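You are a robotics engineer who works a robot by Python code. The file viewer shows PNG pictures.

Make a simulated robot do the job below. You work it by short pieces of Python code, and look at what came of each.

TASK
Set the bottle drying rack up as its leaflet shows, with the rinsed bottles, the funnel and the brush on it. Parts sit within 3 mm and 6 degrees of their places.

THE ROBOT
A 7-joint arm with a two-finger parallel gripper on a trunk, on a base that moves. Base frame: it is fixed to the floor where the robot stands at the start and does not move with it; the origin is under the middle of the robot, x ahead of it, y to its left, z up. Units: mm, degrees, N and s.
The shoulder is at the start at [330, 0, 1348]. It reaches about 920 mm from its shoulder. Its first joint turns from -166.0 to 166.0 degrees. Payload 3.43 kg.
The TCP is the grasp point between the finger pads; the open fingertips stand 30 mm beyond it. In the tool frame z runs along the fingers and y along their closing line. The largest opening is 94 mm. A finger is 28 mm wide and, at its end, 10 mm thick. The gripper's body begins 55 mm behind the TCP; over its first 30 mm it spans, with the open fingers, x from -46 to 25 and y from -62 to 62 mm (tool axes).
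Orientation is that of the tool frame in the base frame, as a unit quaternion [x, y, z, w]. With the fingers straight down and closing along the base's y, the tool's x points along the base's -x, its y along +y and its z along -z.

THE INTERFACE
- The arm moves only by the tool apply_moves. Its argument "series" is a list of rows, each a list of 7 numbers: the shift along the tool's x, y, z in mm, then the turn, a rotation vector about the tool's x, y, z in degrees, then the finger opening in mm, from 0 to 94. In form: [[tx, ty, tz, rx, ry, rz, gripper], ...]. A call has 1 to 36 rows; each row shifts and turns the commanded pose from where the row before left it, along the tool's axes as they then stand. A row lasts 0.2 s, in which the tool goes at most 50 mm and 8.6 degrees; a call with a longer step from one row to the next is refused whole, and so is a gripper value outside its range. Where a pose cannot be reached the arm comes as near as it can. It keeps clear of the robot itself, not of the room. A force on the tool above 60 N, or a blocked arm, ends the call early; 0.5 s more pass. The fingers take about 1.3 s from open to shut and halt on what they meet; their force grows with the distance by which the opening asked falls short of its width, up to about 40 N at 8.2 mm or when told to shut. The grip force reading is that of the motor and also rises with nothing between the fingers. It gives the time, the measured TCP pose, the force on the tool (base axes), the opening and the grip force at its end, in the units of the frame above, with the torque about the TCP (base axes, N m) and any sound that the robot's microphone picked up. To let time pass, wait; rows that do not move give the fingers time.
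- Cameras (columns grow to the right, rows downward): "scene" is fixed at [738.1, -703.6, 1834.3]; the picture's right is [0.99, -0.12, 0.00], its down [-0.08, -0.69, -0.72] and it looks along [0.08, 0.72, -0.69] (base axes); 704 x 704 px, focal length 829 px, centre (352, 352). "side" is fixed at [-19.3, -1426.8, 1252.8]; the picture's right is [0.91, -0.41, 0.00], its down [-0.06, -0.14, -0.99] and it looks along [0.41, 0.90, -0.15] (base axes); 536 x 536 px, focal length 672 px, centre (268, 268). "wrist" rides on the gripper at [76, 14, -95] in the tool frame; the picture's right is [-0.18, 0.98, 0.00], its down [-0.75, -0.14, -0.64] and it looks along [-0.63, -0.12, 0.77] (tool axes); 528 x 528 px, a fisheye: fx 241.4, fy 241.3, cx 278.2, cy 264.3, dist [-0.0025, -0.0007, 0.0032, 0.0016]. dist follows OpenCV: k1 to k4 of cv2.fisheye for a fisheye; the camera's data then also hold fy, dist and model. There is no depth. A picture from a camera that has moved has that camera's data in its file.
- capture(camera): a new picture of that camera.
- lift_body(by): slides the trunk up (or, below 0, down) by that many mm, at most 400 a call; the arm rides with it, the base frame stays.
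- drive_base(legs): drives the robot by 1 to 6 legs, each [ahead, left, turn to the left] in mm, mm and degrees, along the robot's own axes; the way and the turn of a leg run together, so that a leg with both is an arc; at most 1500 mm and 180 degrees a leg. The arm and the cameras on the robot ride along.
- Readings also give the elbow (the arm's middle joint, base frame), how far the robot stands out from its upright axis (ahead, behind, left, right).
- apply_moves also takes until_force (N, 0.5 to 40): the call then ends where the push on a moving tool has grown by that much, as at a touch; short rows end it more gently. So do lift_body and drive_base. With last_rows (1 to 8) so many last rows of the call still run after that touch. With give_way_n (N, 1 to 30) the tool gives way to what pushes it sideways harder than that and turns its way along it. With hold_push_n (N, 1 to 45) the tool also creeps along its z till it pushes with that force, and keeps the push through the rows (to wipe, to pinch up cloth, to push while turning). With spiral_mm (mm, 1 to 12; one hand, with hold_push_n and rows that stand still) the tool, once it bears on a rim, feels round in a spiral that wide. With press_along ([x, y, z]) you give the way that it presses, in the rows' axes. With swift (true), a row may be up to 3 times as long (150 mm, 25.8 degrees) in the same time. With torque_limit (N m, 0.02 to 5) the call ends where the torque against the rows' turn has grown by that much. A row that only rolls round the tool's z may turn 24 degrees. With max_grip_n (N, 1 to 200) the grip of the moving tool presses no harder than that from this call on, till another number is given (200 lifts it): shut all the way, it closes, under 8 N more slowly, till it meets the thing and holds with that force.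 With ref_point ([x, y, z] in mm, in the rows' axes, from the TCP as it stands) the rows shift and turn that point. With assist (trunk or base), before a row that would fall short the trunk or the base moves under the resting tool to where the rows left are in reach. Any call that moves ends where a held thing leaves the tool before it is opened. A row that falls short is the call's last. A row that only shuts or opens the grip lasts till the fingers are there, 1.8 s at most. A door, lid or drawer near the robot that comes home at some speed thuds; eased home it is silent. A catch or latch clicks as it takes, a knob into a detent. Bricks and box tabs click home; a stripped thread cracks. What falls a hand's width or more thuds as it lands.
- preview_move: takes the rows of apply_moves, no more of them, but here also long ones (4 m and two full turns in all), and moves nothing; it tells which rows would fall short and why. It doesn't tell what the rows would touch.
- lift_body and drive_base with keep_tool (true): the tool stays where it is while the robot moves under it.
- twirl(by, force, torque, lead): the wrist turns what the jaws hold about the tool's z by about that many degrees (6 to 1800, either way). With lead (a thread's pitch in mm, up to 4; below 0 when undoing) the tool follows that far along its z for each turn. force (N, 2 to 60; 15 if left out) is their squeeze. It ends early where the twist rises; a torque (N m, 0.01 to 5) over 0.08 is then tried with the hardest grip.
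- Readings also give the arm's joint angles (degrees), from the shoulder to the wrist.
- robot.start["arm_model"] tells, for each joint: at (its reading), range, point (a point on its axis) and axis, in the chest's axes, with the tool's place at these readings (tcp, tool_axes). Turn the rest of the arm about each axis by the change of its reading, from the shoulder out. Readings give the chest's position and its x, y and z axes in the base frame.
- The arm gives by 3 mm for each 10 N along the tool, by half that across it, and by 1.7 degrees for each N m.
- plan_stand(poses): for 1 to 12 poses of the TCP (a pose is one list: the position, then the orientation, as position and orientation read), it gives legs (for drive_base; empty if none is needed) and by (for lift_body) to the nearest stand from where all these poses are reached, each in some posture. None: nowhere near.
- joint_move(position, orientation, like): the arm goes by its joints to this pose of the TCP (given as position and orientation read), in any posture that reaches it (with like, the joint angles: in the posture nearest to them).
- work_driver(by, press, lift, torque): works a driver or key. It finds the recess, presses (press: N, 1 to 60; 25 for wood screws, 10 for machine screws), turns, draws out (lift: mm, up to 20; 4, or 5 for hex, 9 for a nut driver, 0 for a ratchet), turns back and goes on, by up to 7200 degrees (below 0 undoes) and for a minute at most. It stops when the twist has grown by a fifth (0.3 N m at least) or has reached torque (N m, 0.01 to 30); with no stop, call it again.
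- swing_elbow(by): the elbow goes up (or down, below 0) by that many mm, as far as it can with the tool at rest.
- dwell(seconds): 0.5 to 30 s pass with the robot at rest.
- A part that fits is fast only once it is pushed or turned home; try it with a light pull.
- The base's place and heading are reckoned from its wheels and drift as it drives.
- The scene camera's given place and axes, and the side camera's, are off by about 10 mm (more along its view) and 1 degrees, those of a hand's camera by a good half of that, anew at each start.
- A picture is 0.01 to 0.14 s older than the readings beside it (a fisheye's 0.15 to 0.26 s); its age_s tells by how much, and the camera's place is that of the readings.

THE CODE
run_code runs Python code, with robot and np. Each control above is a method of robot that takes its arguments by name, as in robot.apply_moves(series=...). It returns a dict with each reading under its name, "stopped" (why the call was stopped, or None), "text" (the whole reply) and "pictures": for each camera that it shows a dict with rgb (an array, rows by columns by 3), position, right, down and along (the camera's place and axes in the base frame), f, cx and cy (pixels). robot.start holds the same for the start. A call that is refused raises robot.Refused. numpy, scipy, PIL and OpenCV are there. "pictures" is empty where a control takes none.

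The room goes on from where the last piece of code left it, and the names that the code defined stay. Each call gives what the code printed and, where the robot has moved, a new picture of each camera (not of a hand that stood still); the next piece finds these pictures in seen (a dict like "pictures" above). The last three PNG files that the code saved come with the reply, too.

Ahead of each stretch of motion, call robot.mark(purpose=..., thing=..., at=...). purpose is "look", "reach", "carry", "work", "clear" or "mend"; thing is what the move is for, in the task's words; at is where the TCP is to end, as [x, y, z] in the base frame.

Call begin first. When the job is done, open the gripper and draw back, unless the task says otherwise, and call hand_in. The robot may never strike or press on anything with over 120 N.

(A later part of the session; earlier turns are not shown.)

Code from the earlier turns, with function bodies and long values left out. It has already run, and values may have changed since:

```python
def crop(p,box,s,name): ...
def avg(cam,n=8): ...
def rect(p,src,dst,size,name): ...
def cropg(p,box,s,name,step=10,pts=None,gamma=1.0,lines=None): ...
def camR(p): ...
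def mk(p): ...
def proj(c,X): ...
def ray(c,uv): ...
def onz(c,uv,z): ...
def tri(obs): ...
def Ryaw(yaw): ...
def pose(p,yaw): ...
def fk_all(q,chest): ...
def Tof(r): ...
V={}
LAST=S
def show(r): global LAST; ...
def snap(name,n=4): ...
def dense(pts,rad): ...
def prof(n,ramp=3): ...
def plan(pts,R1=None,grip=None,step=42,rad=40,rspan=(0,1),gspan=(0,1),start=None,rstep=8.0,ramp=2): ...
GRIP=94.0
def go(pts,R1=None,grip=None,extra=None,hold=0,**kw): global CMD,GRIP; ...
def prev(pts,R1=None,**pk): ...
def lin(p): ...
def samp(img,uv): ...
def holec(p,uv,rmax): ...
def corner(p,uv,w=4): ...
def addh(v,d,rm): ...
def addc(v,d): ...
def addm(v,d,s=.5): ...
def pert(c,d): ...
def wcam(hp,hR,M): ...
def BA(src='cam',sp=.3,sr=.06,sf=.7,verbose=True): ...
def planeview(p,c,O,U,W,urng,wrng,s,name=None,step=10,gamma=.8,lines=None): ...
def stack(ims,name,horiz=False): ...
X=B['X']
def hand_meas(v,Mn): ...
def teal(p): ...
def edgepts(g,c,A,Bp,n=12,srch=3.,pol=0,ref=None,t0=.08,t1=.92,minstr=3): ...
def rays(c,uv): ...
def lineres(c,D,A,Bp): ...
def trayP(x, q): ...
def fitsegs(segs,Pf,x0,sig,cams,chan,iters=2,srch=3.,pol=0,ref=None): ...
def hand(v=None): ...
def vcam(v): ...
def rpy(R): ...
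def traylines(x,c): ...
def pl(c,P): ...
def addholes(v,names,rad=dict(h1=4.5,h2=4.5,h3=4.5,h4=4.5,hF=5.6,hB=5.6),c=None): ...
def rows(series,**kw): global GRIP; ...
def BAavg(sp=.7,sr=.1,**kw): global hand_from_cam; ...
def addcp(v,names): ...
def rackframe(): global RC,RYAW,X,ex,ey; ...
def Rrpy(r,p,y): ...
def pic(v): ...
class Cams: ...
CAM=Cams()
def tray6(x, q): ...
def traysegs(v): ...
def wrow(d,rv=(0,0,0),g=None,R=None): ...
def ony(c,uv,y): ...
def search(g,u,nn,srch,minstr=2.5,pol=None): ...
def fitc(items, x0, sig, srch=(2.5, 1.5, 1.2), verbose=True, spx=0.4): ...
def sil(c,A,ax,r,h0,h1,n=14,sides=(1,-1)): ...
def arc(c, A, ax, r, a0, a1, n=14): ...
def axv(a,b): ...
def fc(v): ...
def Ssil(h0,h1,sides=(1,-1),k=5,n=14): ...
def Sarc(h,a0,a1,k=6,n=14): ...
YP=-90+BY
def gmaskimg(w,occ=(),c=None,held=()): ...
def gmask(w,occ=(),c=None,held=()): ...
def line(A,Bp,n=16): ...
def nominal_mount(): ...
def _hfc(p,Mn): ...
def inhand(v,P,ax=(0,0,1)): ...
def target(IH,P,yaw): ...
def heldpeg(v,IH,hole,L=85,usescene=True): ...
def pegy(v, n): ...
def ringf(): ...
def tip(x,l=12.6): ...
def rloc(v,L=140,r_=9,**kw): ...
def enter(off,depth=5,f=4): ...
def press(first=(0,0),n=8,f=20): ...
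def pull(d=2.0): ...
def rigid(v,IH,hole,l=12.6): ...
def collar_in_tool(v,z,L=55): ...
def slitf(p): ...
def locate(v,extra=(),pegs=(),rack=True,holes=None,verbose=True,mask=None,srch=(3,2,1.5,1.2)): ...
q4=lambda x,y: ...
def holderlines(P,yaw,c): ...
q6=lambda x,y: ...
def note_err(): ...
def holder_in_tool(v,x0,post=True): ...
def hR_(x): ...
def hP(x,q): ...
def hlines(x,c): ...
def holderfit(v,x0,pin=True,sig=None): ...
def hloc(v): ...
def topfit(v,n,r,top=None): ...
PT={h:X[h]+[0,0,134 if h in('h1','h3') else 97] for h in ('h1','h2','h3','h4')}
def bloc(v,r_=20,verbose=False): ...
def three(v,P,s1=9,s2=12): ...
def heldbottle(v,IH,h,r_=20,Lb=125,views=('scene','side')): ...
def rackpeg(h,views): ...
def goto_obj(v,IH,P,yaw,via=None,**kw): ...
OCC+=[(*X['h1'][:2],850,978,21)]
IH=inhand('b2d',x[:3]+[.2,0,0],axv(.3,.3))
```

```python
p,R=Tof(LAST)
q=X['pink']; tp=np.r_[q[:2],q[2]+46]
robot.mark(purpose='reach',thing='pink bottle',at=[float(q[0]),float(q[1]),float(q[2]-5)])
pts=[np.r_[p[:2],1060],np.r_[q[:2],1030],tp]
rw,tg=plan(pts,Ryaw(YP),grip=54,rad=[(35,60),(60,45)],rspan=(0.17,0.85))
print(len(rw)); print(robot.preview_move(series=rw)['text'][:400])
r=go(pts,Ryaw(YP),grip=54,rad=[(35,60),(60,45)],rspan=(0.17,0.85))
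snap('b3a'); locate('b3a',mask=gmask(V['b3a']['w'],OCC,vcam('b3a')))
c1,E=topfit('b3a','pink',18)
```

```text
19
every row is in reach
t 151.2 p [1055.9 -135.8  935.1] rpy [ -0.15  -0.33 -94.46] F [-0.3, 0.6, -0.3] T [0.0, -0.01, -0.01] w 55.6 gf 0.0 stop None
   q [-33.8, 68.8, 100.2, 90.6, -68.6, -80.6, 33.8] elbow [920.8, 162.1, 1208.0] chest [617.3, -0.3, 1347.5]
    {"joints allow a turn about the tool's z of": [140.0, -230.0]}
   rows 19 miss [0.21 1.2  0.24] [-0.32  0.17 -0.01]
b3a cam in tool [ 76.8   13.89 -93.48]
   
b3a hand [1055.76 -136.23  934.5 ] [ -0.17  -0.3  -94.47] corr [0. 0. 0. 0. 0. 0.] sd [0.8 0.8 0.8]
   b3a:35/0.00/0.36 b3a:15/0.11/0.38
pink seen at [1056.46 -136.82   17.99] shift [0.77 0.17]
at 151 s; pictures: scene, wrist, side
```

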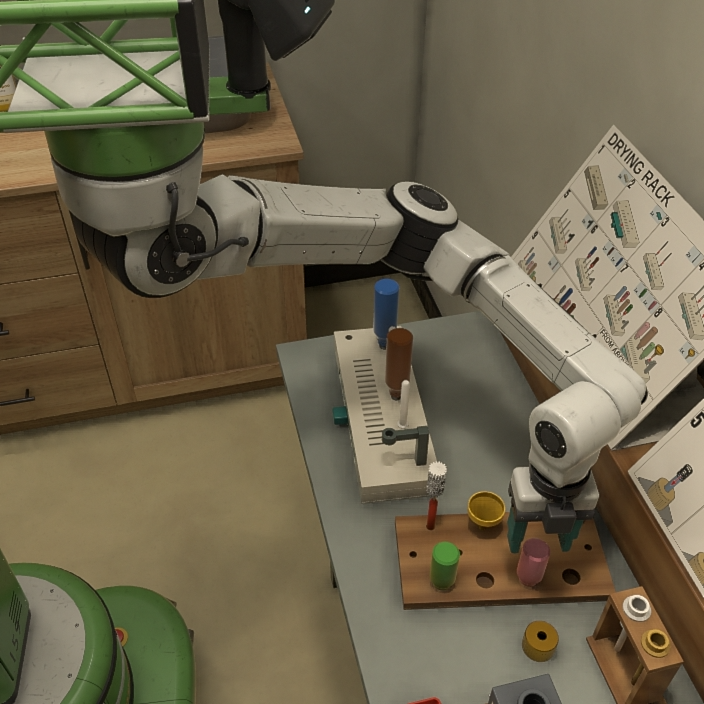

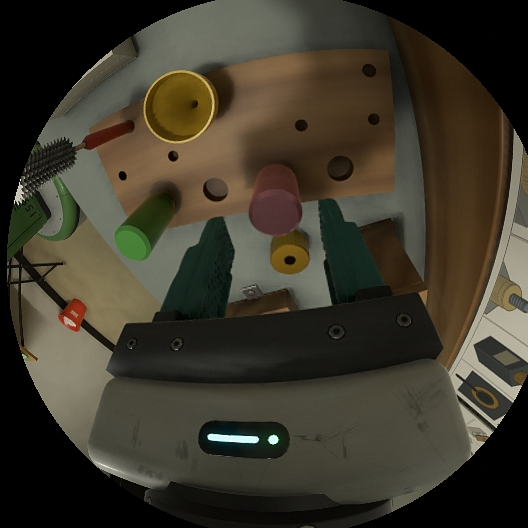

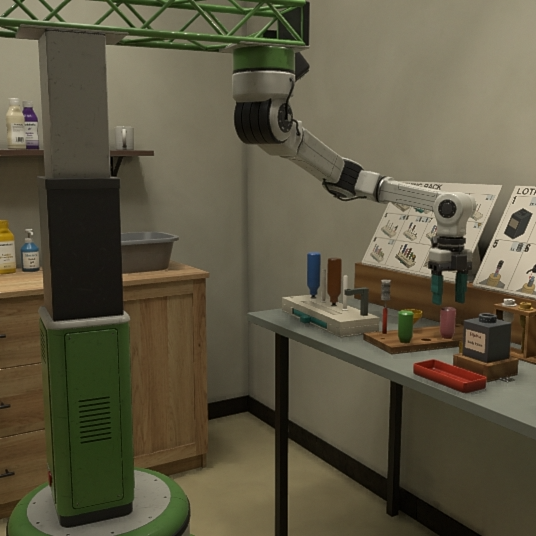

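```python
r=go([np.r_[c1,q[2]-5]],Ryaw(YP),start=hand('b3a'),step=22,ramp=1)
snap('b3b'); locate('b3b',mask=gmask(V['b3b']['w'],OCC,vcam('b3b')))
c2,E=topfit('b3b','pink',18)
hp,hR=hand('b3b'); o=hR.inv().apply(np.r_[c2,hp[2]-12]-hp); print('offset in tool',o)
```

```text
t 152.4 p [1057.  -138.4  883.5] rpy [ -0.25   0.23 -94.37] F [0.0, 0.4, 0.3] T [0.01, -0.01, 0.03] w 55.6 gf 0.1 stop None
   q [-32.4, 64.5, 102.3, 84.8, -65.0, -76.9, 36.2] elbow [916.1, 146.7, 1177.5] chest [617.3, -0.2, 1347.5]
    {"joints allow a turn about the tool's z of": [140.0, -240.0]}
   rows 4 miss [ 0.54 -1.58 -0.36] [0.25 0.23 0.08]
b3b cam in tool [ 78.34  14.28 -94.85]
   
b3b hand [1057.33 -138.11  883.57] [ -0.13   0.25 -94.4 ] corr [0. 0. 0. 0. 0. 0.] sd [0.8 0.8 0.8]
   b3b:29/0.02/0.43 b3b:14/0.05/0.49
pink seen at [1055.86 -138.64   18.17] shift [ 0.17 -1.65]
offset in tool [-0.7 -1.4 12. ]
at 152 s; pictures: scene, wrist, side
```

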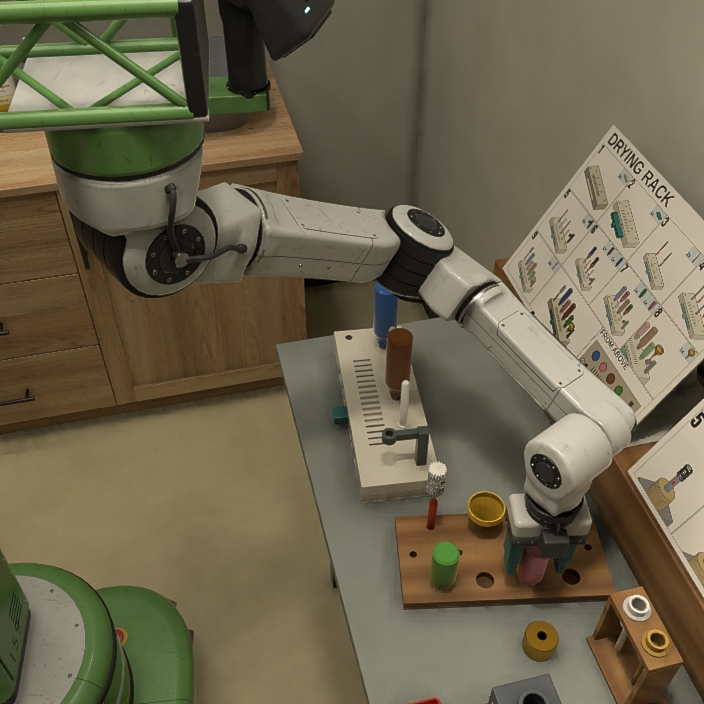

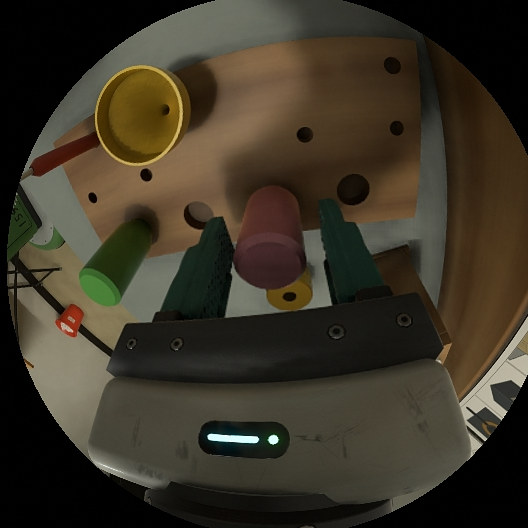

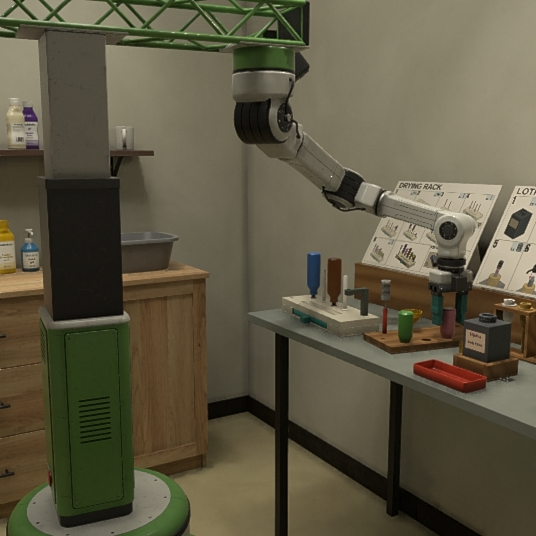

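```python
r=rows([[o[0]*.7,o[1]*.9,0,0,0,0,45],[0,0,0,0,0,0,0]])
snap('b3c'); locate('b3c',mask=gmask(V['b3c']['w'],OCC,vcam('b3c')))
c2,E=topfit('b3c','pink',18)
IH=inhand('b3c',np.r_[c2,800.5]); print(IH)
print(PT['h2'],PT['h4'])
```

```text
t 154.0 p [1055.3 -138.1  884.1] rpy [ -0.26   0.4  -94.37] F [0.0, 1.1, -0.1] T [0.0, 0.0, -0.03] w 35.6 gf 14.5 stop None
   q [-32.2, 65.1, 103.0, 85.1, -65.5, -76.4, 35.6] elbow [914.6, 147.6, 1181.5] chest [617.3, -0.2, 1347.1]
    {"joints allow a turn about the tool's z of": [140.0, -240.0]}
b3c cam in tool [ 76.61  14.42 -94.54]
   
b3c hand [1055.6  -138.74  884.07] [ -0.16   0.37 -94.4 ] corr [0. 0. 0. 0. 0. 0.] sd [0.8 0.8 0.8]
   b3c:18/0.07/0.37 b3c:2/-0.40/0.03
pink seen at [1055.01 -138.7    18.22] shift [-0.68 -1.71]
(array([-0.55, -0.37, 83.57]), array([ 0.01, -0.  , -1.  ]))
[923.76 257.49 937.54] [925.3  137.31 937.55]
at 154 s; pictures: scene, wrist, side
```

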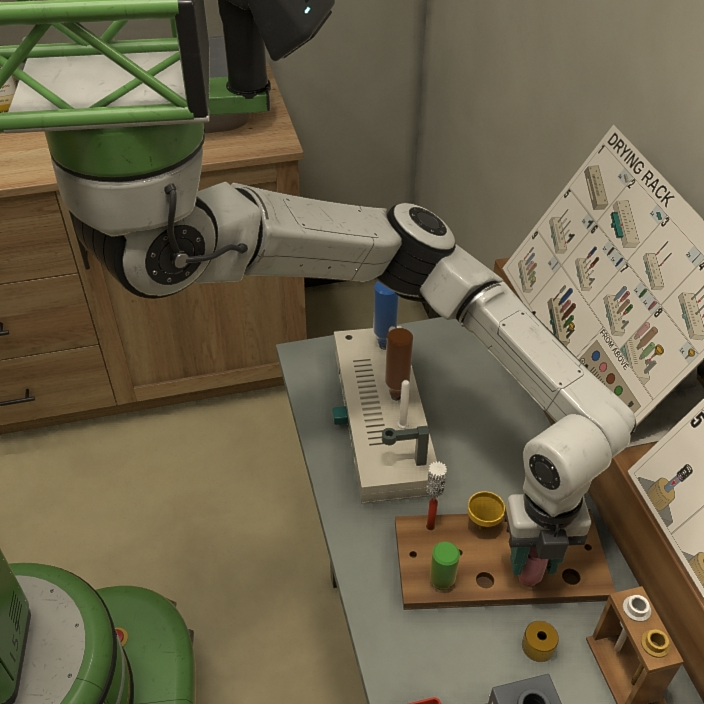

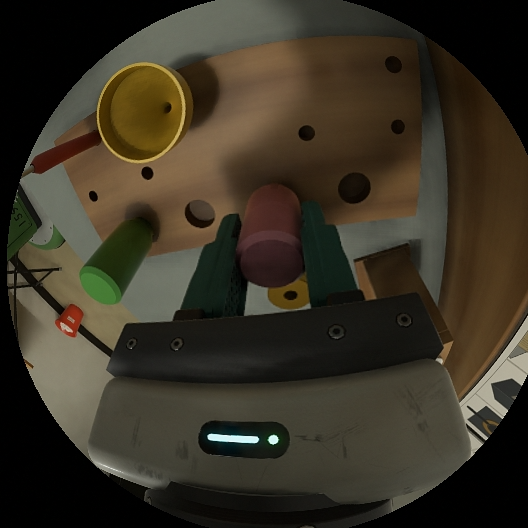

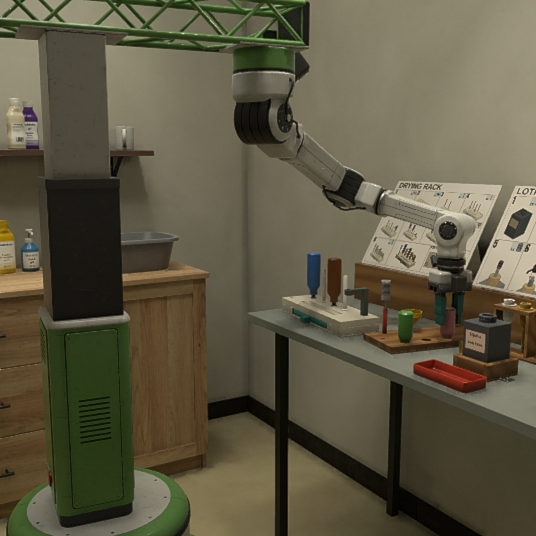

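```python
hp,hR=hand('b3c')
tp,tR=target(IH,PT['h2']+[0.3,-0.7,13],YP)
robot.mark(purpose='carry',thing='pink bottle',at=[float(tp[0]),float(tp[1]),float(tp[2]-100)])
pts=[np.r_[hp[:2],1040],np.r_[tp[:2],1108],tp]
kw=dict(start=(hp,hR),rad=[(100,100),(35,45)],rspan=(0.15,0.8))
rw,tg=plan(pts,tR,**kw); print(len(rw)); print(robot.preview_move(series=rw)['text'][:400])
P_,s_=dense([hp]+pts,kw['rad']); m_=P_-[0,0,83.6]
d_=np.linalg.norm(m_[:,:2]-X['h3'][:2],axis=1); print('min mouth z near brown',m_[d_<50,2].min())
r=go(pts,tR,**kw)
snap('b3d'); bloc('b3d',18,verbose=True); rigid('b3d',IH,PT['h2'],l=0)
three('b3d',PT['h2']+[0,0,20])
```

```text
17
every row is in reach
min mouth z near brown 1013.5819385930448
t 157.9 p [ 922.6  259.2 1032.6] rpy [  0.07   0.25 -94.46] F [0.1, -0.4, 0.1] T [0.0, 0.0, 0.05] w 35.5 gf 14.7 stop None
   q [-97.0, 78.0, 97.7, 109.5, -75.9, -87.0, 80.6] elbow [611.5, 362.6, 1267.6] chest [617.2, -0.1, 1347.1]
    {"joints allow a turn about the tool's z of": [90.0, -260.0]}
   rows 17 miss [-2.06  2.45 -1.51] [-0.14 -0.22 -0.01]
b3d cam in tool [ 78.05  13.12 -93.85]
   b3d:24/-0.03/0.08 b3d:15/-0.08/0.10 b3d:20/0.06/0.08 b3d:14/-0.04/0.05 b3d:17/-0.10/0.13
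b3d hand [ 922.93  259.08 1031.98] [  0.12   0.22 -94.42] corr [ 0.7  -0.27 -0.24 -0.03 -0.05 -0.01] sd [0.33 0.32 0.3 ]
  rigid tip-hole [-1.04  1.38 10.87] tilt [-0.26  0.17]
at 158 s; pictures: scene, wrist, side, b.png
```

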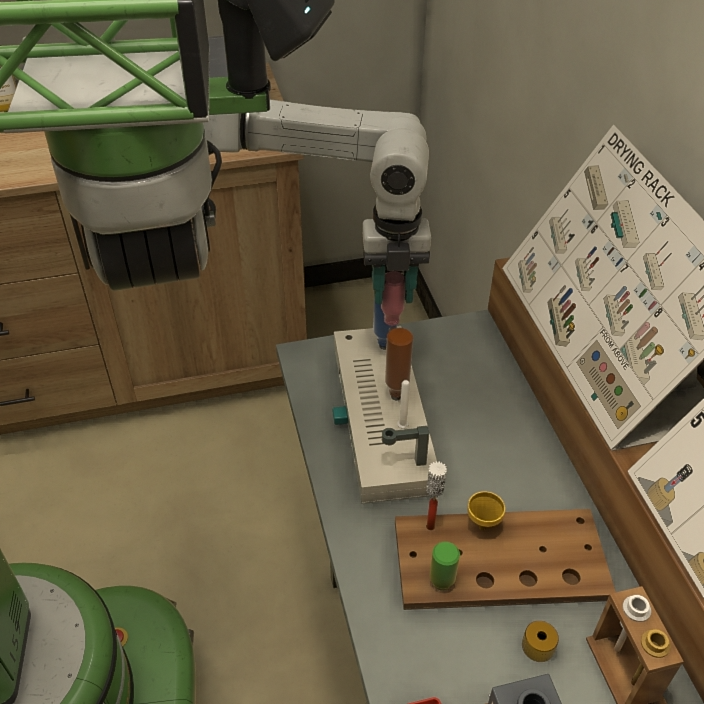

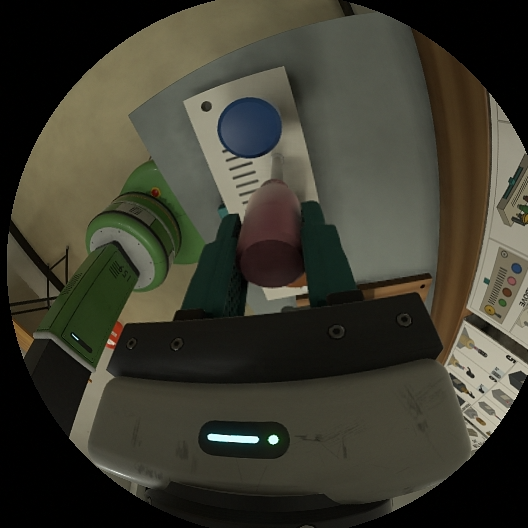

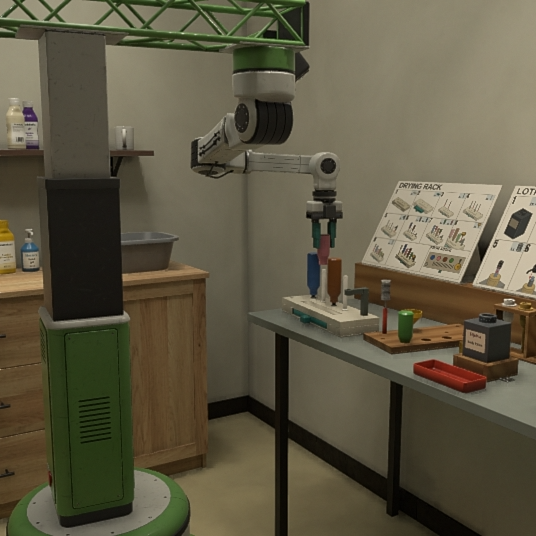

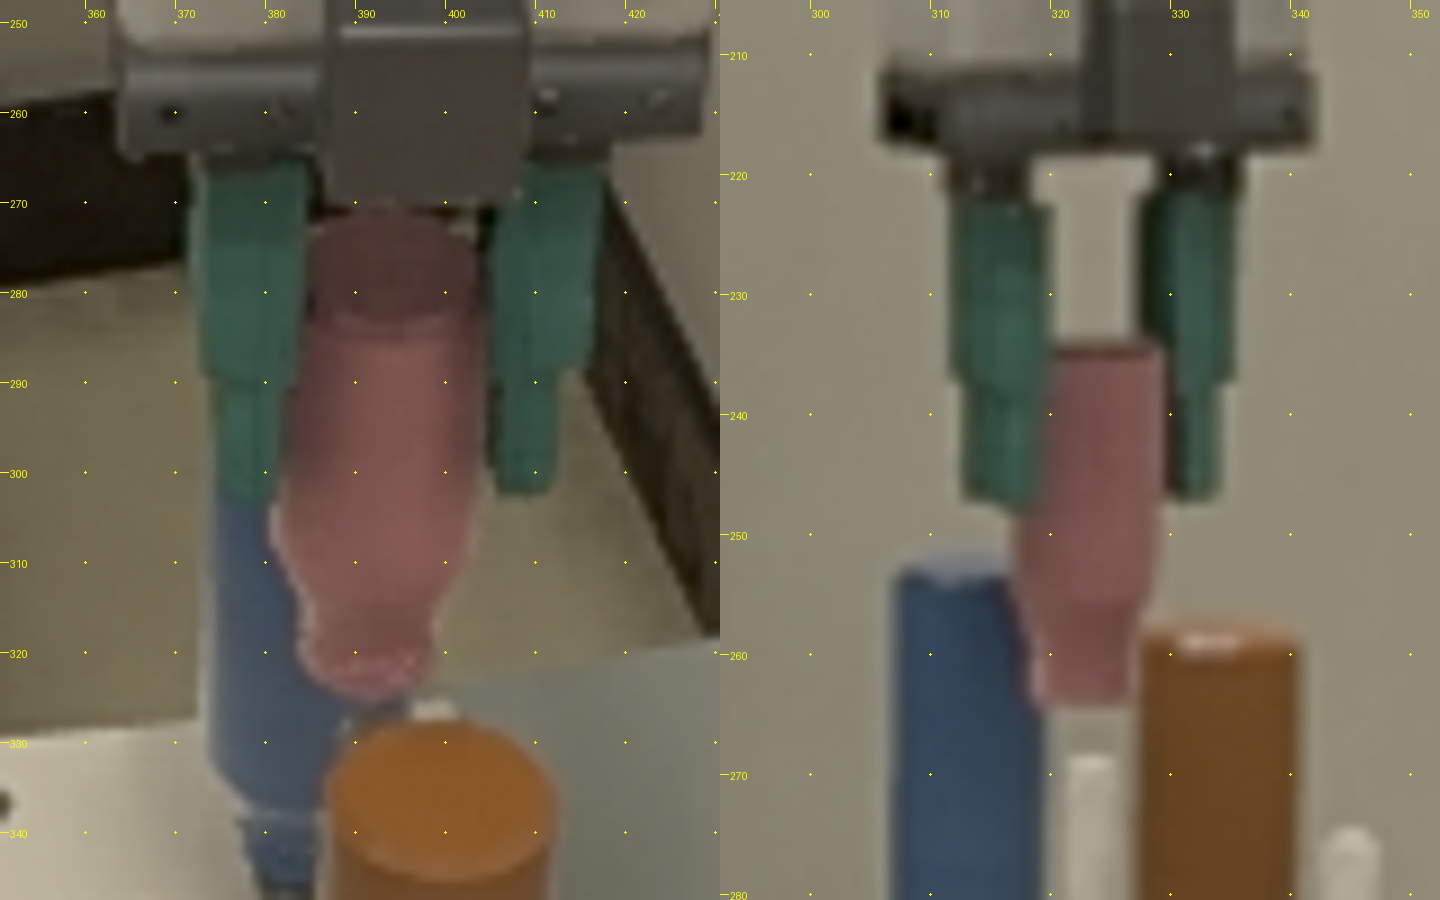

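```python
r=goto_obj('b3d',IH,PT['h2']+[0.3,-0.7,-13],YP,via=19,step=5,ramp=0,rad=3,rspan=(0,.35),until_force=3)
snap('b3e'); bloc('b3e',18); o=rigid('b3e',IH,PT['h2'],l=0)
if r['stopped'] is None:
    r=goto_obj('b3e',IH,PT['h2']+[0.2,-0.5,-73],YP,step=18,ramp=1)
    snap('b3f'); bloc('b3f',18); o=rigid('b3f',IH,PT['h2'],l=0)
    three('b3f',PT['h2']+[0,0,0])
```

```text
t 159.2 p [ 924.9  254.3 1008.9] rpy [  0.07   0.25 -94.46] F [-0.2, -0.5, -0.7] T [0.02, 0.01, 0.02] w 35.5 gf 14.9 stop None
   q [-96.3, 76.6, 100.2, 108.4, -73.9, -84.9, 80.3] elbow [614.5, 362.8, 1254.0] chest [617.2, -0.1, 1347.7]
    {"joints allow a turn about the tool's z of": [90.0, -270.0]}
   rows 5 miss [ 0.24 -2.45  0.79] [-0.14 -0.22 -0.01]
b3e cam in tool [ 78.37  13.3  -95.25]
b3e hand [ 925.63  255.3  1010.8 ] [  0.09   0.24 -94.39] corr [ 1.05  0.74  1.53  0.03 -0.04  0.03] sd [0.3  0.3  0.27]
  rigid tip-hole [  1.62  -2.36 -10.31] tilt [-0.23  0.15]
t 160.7 p [925.2 258.1 944.7] rpy [ -0.36   0.8  -94.46] F [0.5, 0.1, 0.9] T [0.0, 0.02, 0.02] w 35.5 gf 15.1 stop None
   q [-95.8, 71.6, 105.3, 103.4, -67.5, -80.8, 82.2] elbow [617.0, 348.1, 1220.0] chest [617.2, -0.1, 1347.7]
    {"joints allow a turn about the tool's z of": [90.0, -280.0]}
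   rows 5 miss [ 0.64  1.15 -3.41] [ 0.44  0.16 -0.01]
b3f cam in tool [ 76.6   14.1  -94.83]
b3f hand [925.84 257.3  944.9 ] [ -0.37   0.74 -94.4 ] corr [ 0.65 -0.13  0.01 -0.   -0.02  0.03] sd [0.22 0.26 0.79]
  rigid tip-hole [  1.22   0.41 -76.21] tilt [ 0.18 -0.39]
at 161 s; pictures: scene, wrist, side, b.png
```

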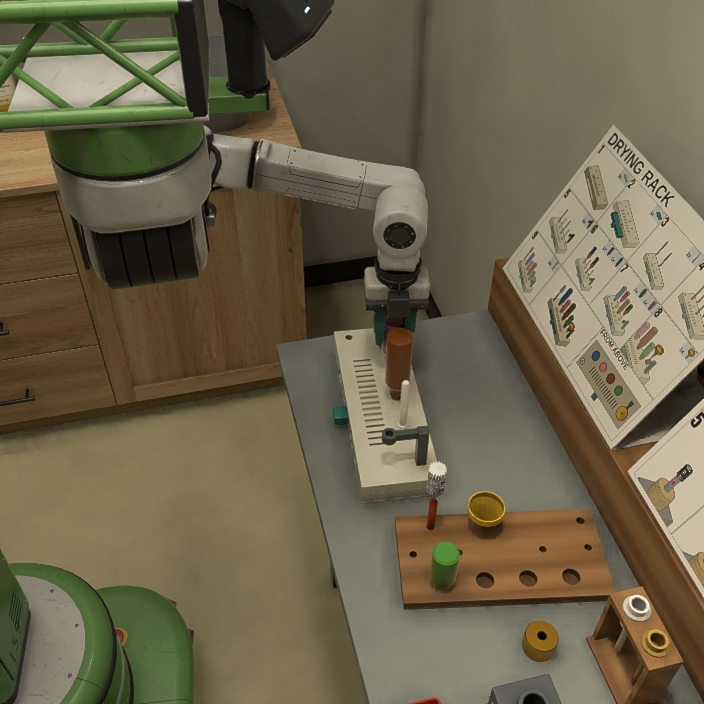

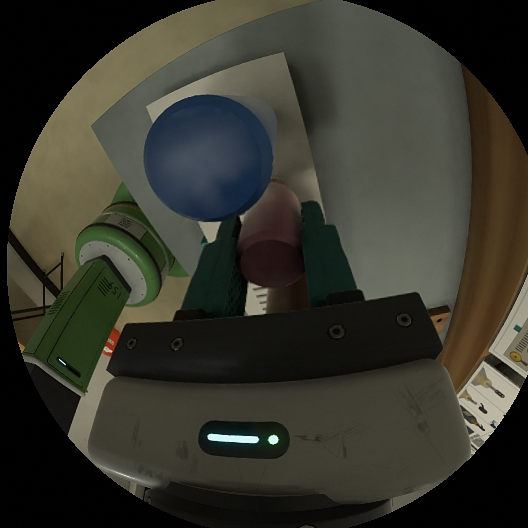

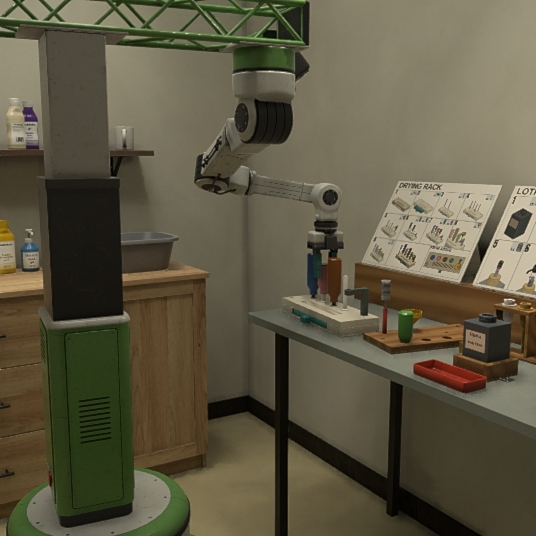

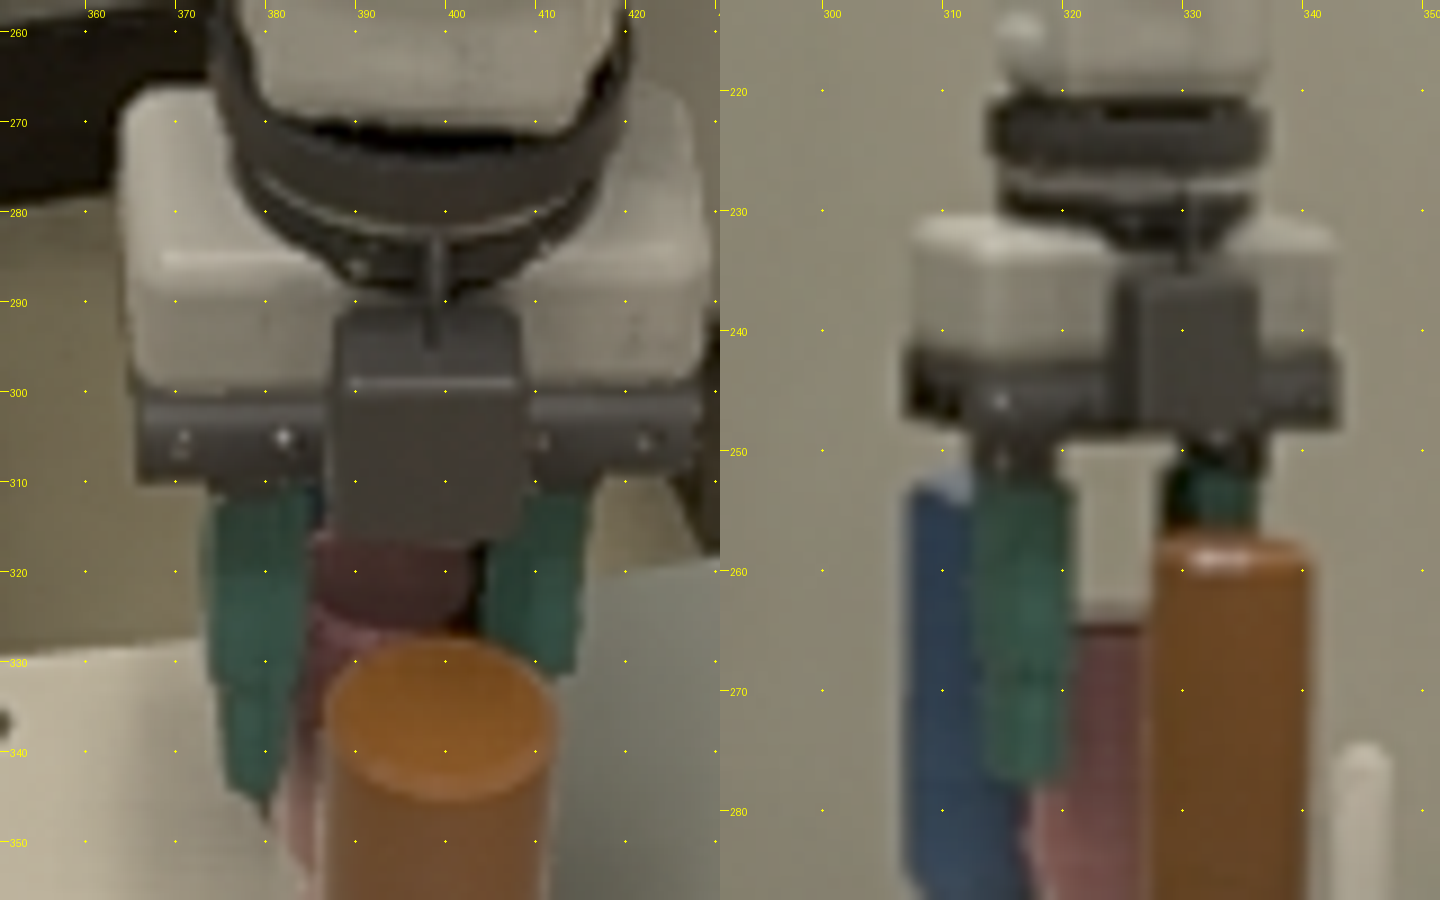

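```python
r=rows([wrow([-1.1,-0.5,-2.5])]+[wrow([0,0,-1.8])]*7,until_force=3)
snap('b3g'); bloc('b3g',18); o=rigid('b3g',IH,PT['h2'],l=0)
three('b3g',PT['h2']+[0,0,-40])
```

```text
t 163.0 p [924.9 256.2 933.2] rpy [ -0.43   0.71 -94.46] F [-0.4, 0.5, 1.1] T [0.03, 0.05, -0.02] w 35.5 gf 14.5 stop stopped in row 8: the force on the tool changed by as much as was asked; the commanded pose now lies on the row's line, as far along as the tool got
   q [-96.0, 70.6, 106.3, 102.7, -66.5, -79.9, 82.5] elbow [618.9, 348.9, 1217.1] chest [617.1, -0.1, 1347.7]
    {"joints allow a turn about the tool's z of": [90.0, -280.0], 'stopped in row 8': "the force on the tool changed by as much as was asked; the commanded pose now lies on the row's line, as far along as the tool got"}
b3g cam in tool [ 78.14  11.34 -93.42]
b3g hand [924.21 256.84 932.64] [ -0.37   0.77 -94.42] corr [ 0.52  0.28  0.09  0.01 -0.01  0.03] sd [0.2  0.26 0.78]
  rigid tip-hole [ -0.4   -0.   -88.46] tilt [ 0.18 -0.41]
at 163 s; pictures: scene, wrist, side, b.png
```

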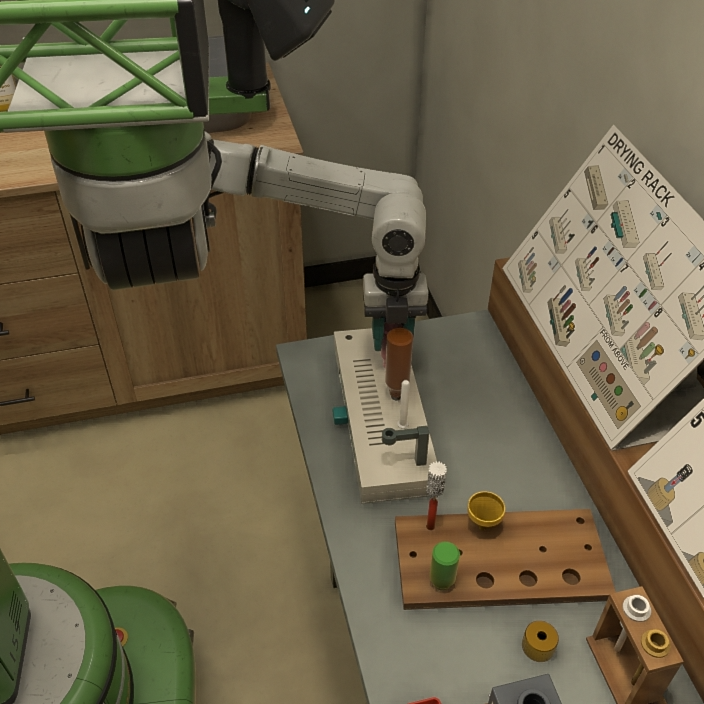

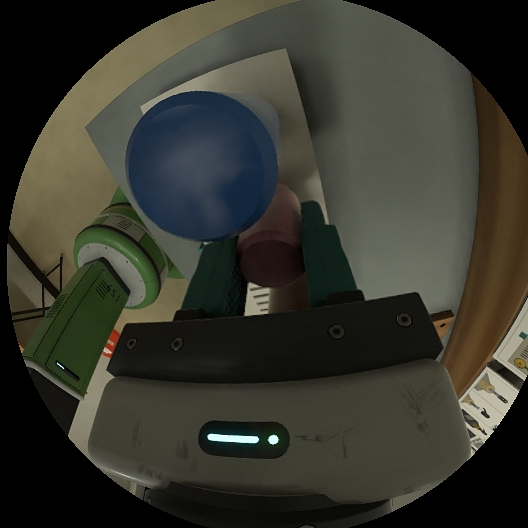

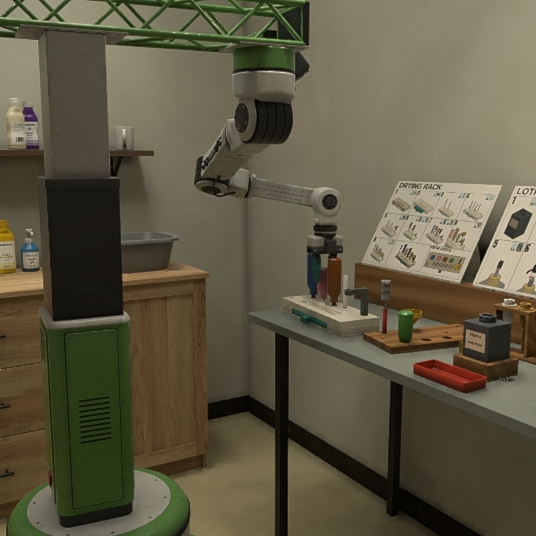

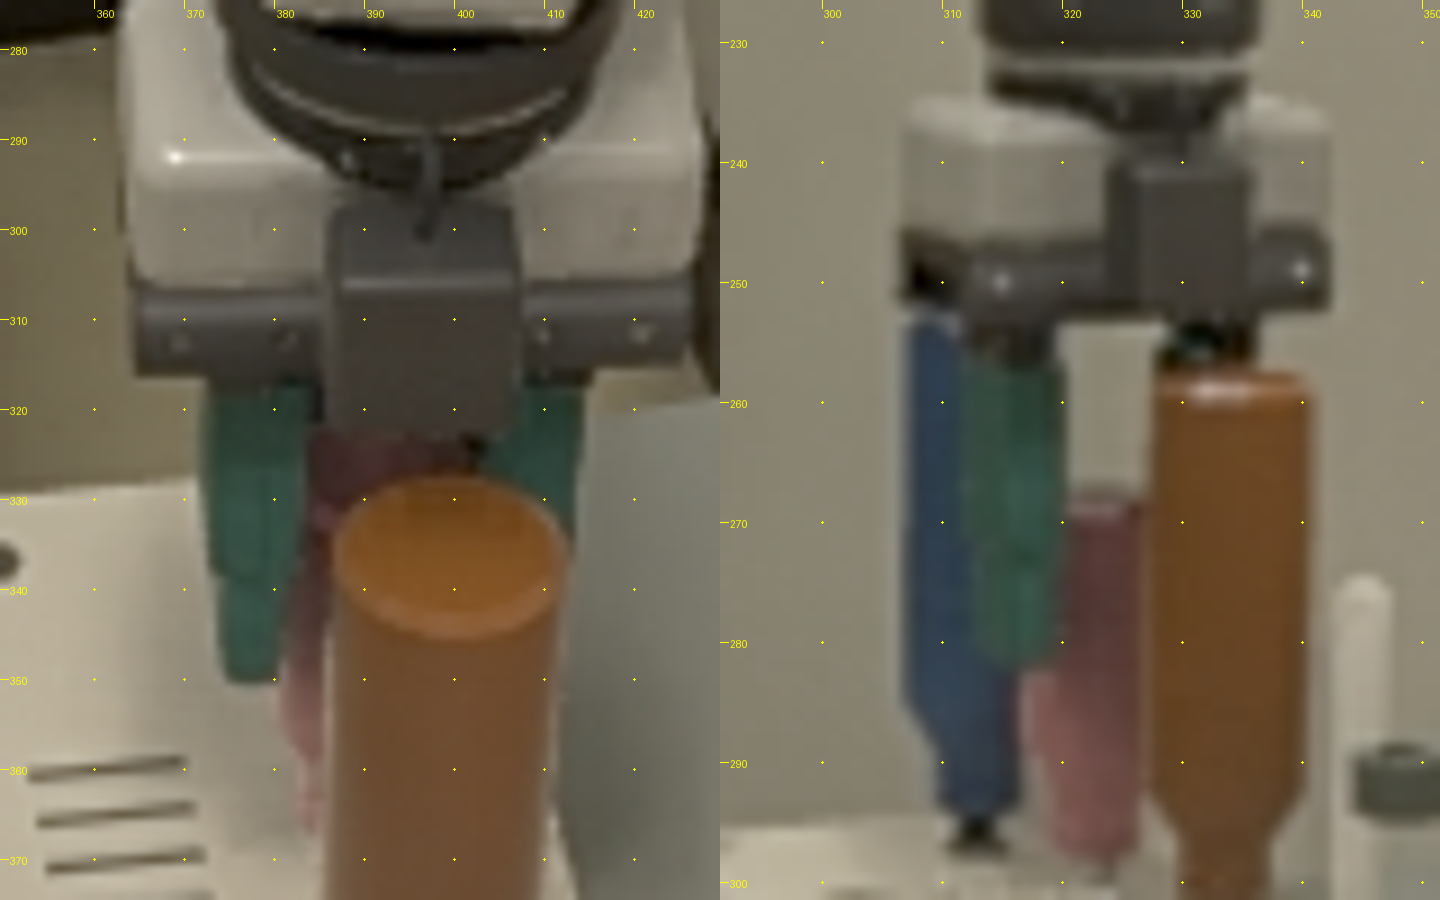

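```python
robot.mark(purpose='clear',thing='pink bottle',at=[924,257,1050])
r=rows([wrow([0,0,0],g=54)])
snap('b3h')
OCC.append((*X['h2'][:2],850,939,19))
v='b2g'; hp,hR=hand(v)
c=fc(v+':side')
```

```text
t 163.8 p [925.  256.4 932.8] rpy [ -0.6    0.71 -94.46] F [-1.4, 0.5, 0.3] T [-0.03, 0.01, 0.01] w 53.7 gf 0.1 stop None
   q [-96.0, 70.6, 106.3, 102.6, -66.5, -79.9, 82.6] elbow [616.6, 348.4, 1215.2] chest [617.2, -0.1, 1347.7]
    {'mean force': [-0.14, 0.09, 0.42], "joints allow a turn about the tool's z of": [90.0, -280.0]}
b3h cam in tool [ 78.13  11.08 -93.46]
at 164 s; pictures: scene, wrist, side
```

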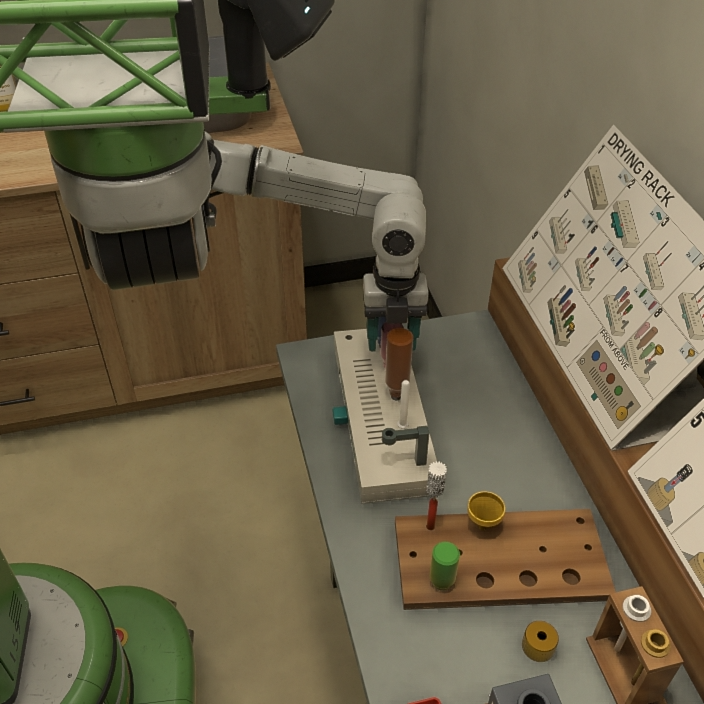

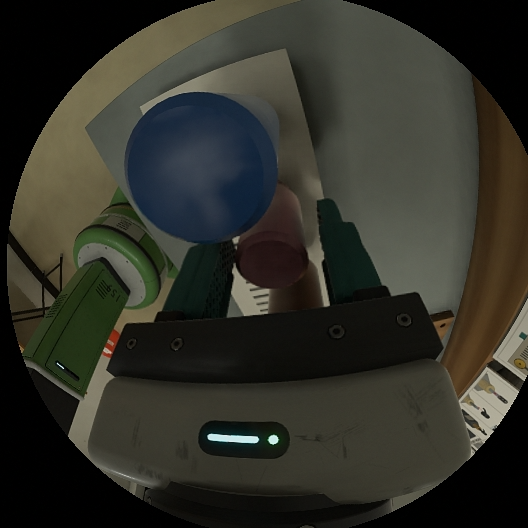

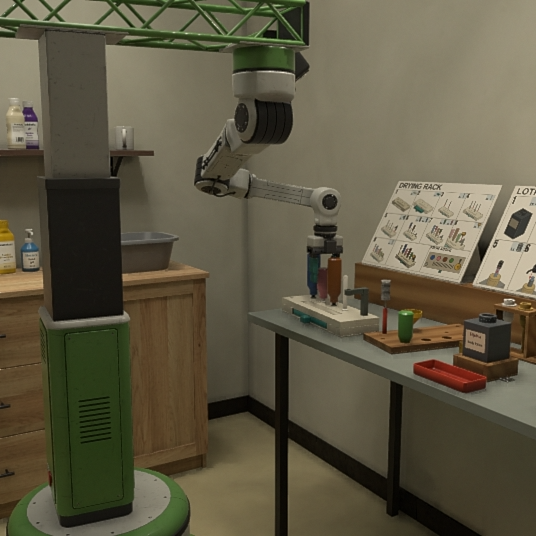

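```python
v='b2g'; hp,hR=hand(v); c=CAM[v+':side']
pts=[proj(c,hp+hR.apply([73.4,16.5,z])) for z in (-95,-85,-75,-67)]
u=pts[0].astype(int)
cropg(pic(v+':side'),(u[0]-25,u[1]-30,u[0]+55,u[1]+50),11,'a.png',pts=pts,gamma=.7)
```

```text
at 164 s; pictures: a.png
```

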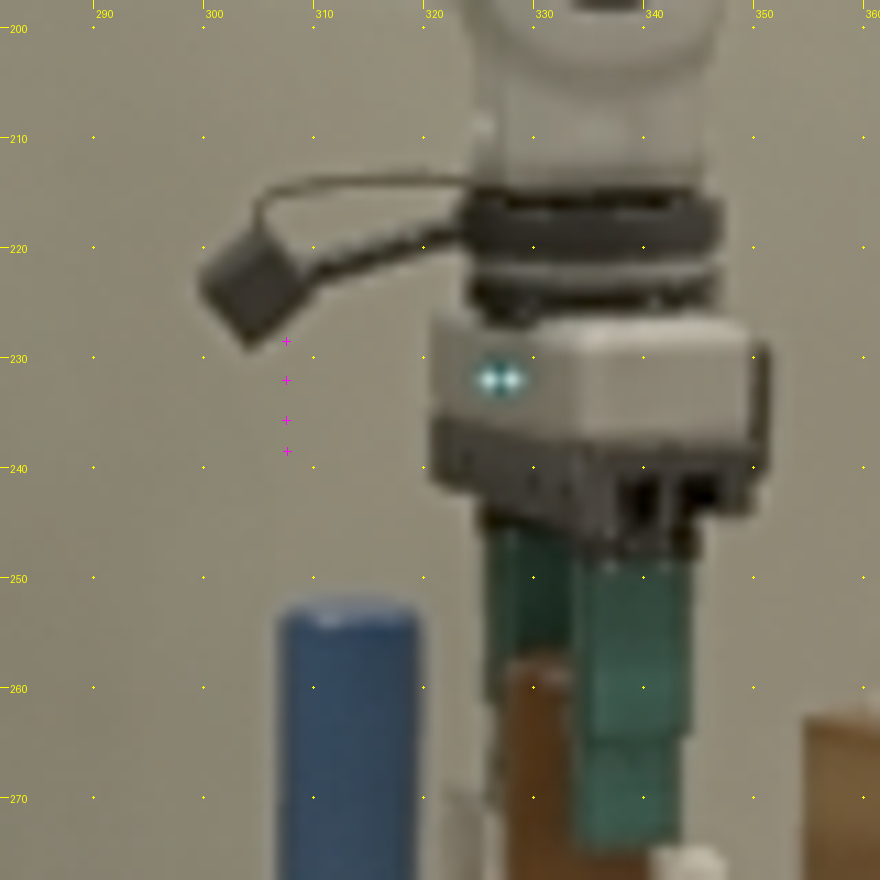

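```python
bloc('b3h',18); hp,hR=hand('b3h')
q=X['green']; tp=np.r_[q[:2],q[2]+46]
robot.mark(purpose='reach',thing='green bottle',at=[float(q[0]),float(q[1]),float(q[2]-5)])
pts=[np.r_[hp[:2],1050],np.r_[q[:2],1020],tp]
kw=dict(start=(hp,hR),grip=54,rad=[(35,45),(50,45)],rspan=(0.2,0.85))
rw,tg=plan(pts,Ryaw(YP),**kw)
print(len(rw)); print(robot.preview_move(series=rw)['text'][:400])
r=go(pts,Ryaw(YP),**kw)
snap('b4a'); locate('b4a',mask=gmask(V['b4a']['w'],OCC,vcam('b4a')))
c1,E=topfit('b4a','green',18)
```

```text
b3h hand [924.45 257.03 932.23] [ -0.45   0.76 -94.43] corr [ 0.66  0.26  0.08  0.01 -0.02  0.02] sd [0.2  0.25 0.54]
16
every row is in reach
t 167.6 p [ 935.6 -127.9  936.5] rpy [  0.08  -0.08 -94.3 ] F [0.1, 0.5, 0.0] T [0.03, -0.02, -0.03] w 53.7 gf 0.1 stop None
   q [-45.2, 59.0, 102.8, 114.2, -56.7, -92.0, 22.4] elbow [864.3, 196.7, 1150.9] chest [618.1, 0.3, 1347.3]
    {"joints allow a turn about the tool's z of": [170.0, -220.0]}
   rows 16 miss [-0.56  0.52  1.55] [-0.08 -0.08  0.15]
b4a cam in tool [ 77.    13.7  -94.78]
   b4a:19/-0.00/0.06
b4a hand [ 935.37 -127.84  936.72] [  0.12  -0.05 -94.34] corr [-0.01  0.38  0.16  0.02 -0.01  0.03] sd [0.8  0.39 0.74]
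   b4a:34/-0.05/0.19 b4a:13/0.10/0.21
green seen at [ 935.53 -129.83   18.08] shift [-0.64 -1.42]
at 168 s; pictures: scene, wrist, side
```

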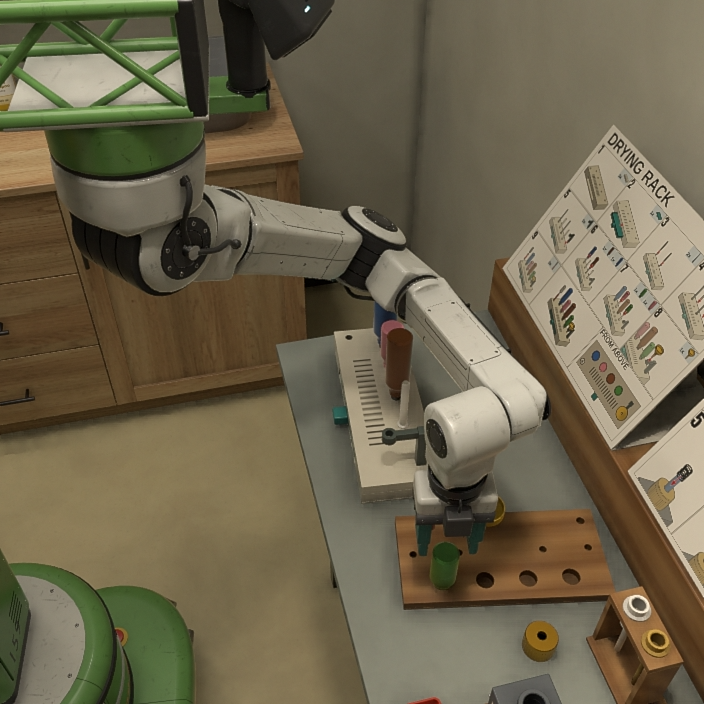

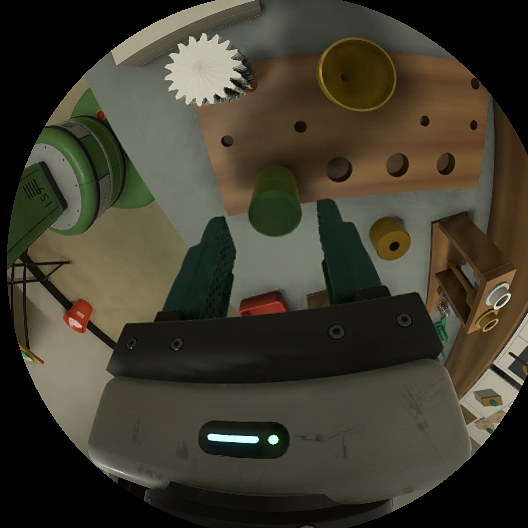

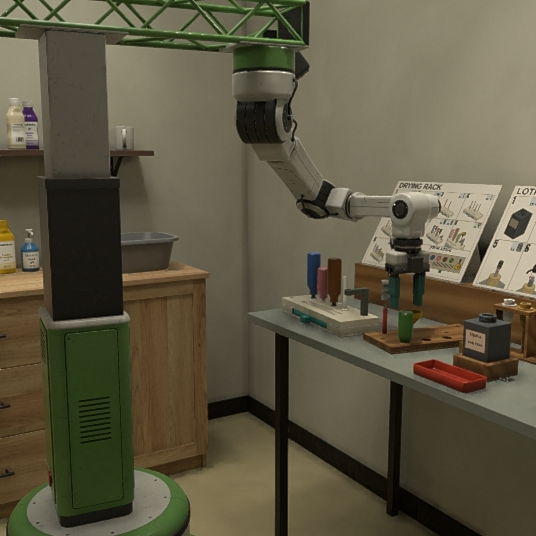

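```python
r=go([np.r_[c1,q[2]-5]],Ryaw(YP),start=hand('b4a'),step=22,ramp=1)
snap('b4b'); locate('b4b',mask=gmask(V['b4b']['w'],OCC+[(938.2,-38.1,815,951,16)],vcam('b4b')))
c2,E=topfit('b4b','green',18)
hp,hR=hand('b4b'); o=hR.inv().apply(np.r_[c2,hp[2]-12]-hp); print('offset in tool',o)
if np.abs(o[:2]).max()<4:
    r=rows([[o[0]*.7,o[1]*.9,0,0,0,0,45],[0,0,0,0,0,0,0]])
    snap('b4c'); locate('b4c',mask=gmask(V['b4c']['w'],OCC+[(938.2,-38.1,815,951,16)],vcam('b4c')))
    c2,E=topfit('b4c','green',18)
    IH=inhand('b4c',np.r_[c2,800.5]); print(IH)
```

```text
t 168.7 p [ 935.  -130.3  883.7] rpy [ -0.08   0.08 -94.94] F [-0.2, 0.8, 0.4] T [0.02, -0.01, 0.02] w 53.7 gf 0.1 stop None
   q [-45.7, 55.8, 107.4, 108.7, -52.3, -86.9, 25.3] elbow [855.2, 190.0, 1130.6] chest [618.2, 0.4, 1347.3]
    {"joints allow a turn about the tool's z of": [170.0, -240.0]}
   rows 4 miss [-0.53 -0.47 -0.25] [ 0.08  0.08 -0.49]
b4b cam in tool [ 78.19  13.48 -94.71]
   
b4b hand [ 934.9  -130.22  883.84] [ -0.04   0.   -94.89] corr [0. 0. 0. 0. 0. 0.] sd [0.8 0.8 0.8]
   b4b:31/-0.04/0.24 b4b:14/0.18/0.44
green seen at [ 936.76 -127.93   17.56] shift [0.6  0.49]
offset in tool [ 2.44  1.67 12.  ]
t 170.5 p [ 936.2 -129.3  884.6] rpy [ -0.08   0.08 -94.94] F [0.6, 1.2, 0.4] T [0.01, 0.03, -0.04] w 35.5 gf 15.8 stop None
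   q [-45.6, 55.9, 107.3, 108.5, -52.4, -86.8, 25.5] elbow [853.6, 187.4, 1129.0] chest [618.1, 0.4, 1347.3]
    {"joints allow a turn about the tool's z of": [170.0, -240.0]}
b4c cam in tool [ 77.68  13.33 -93.21]
   
b4c hand [ 936.   -129.49  884.01] [ -0.03  -0.01 -94.9 ] corr [0. 0. 0. 0. 0. 0.] sd [0.8 0.8 0.8]
   b4c:19/0.00/0.19 b4c:1/-0.10/0.00
green seen at [ 935.71 -129.39   18.02] shift [-0.45 -0.97]
(array([ 0.1 , -0.25, 83.51]), array([-0., -0., -1.]))
at 171 s; pictures: scene, wrist, side
```

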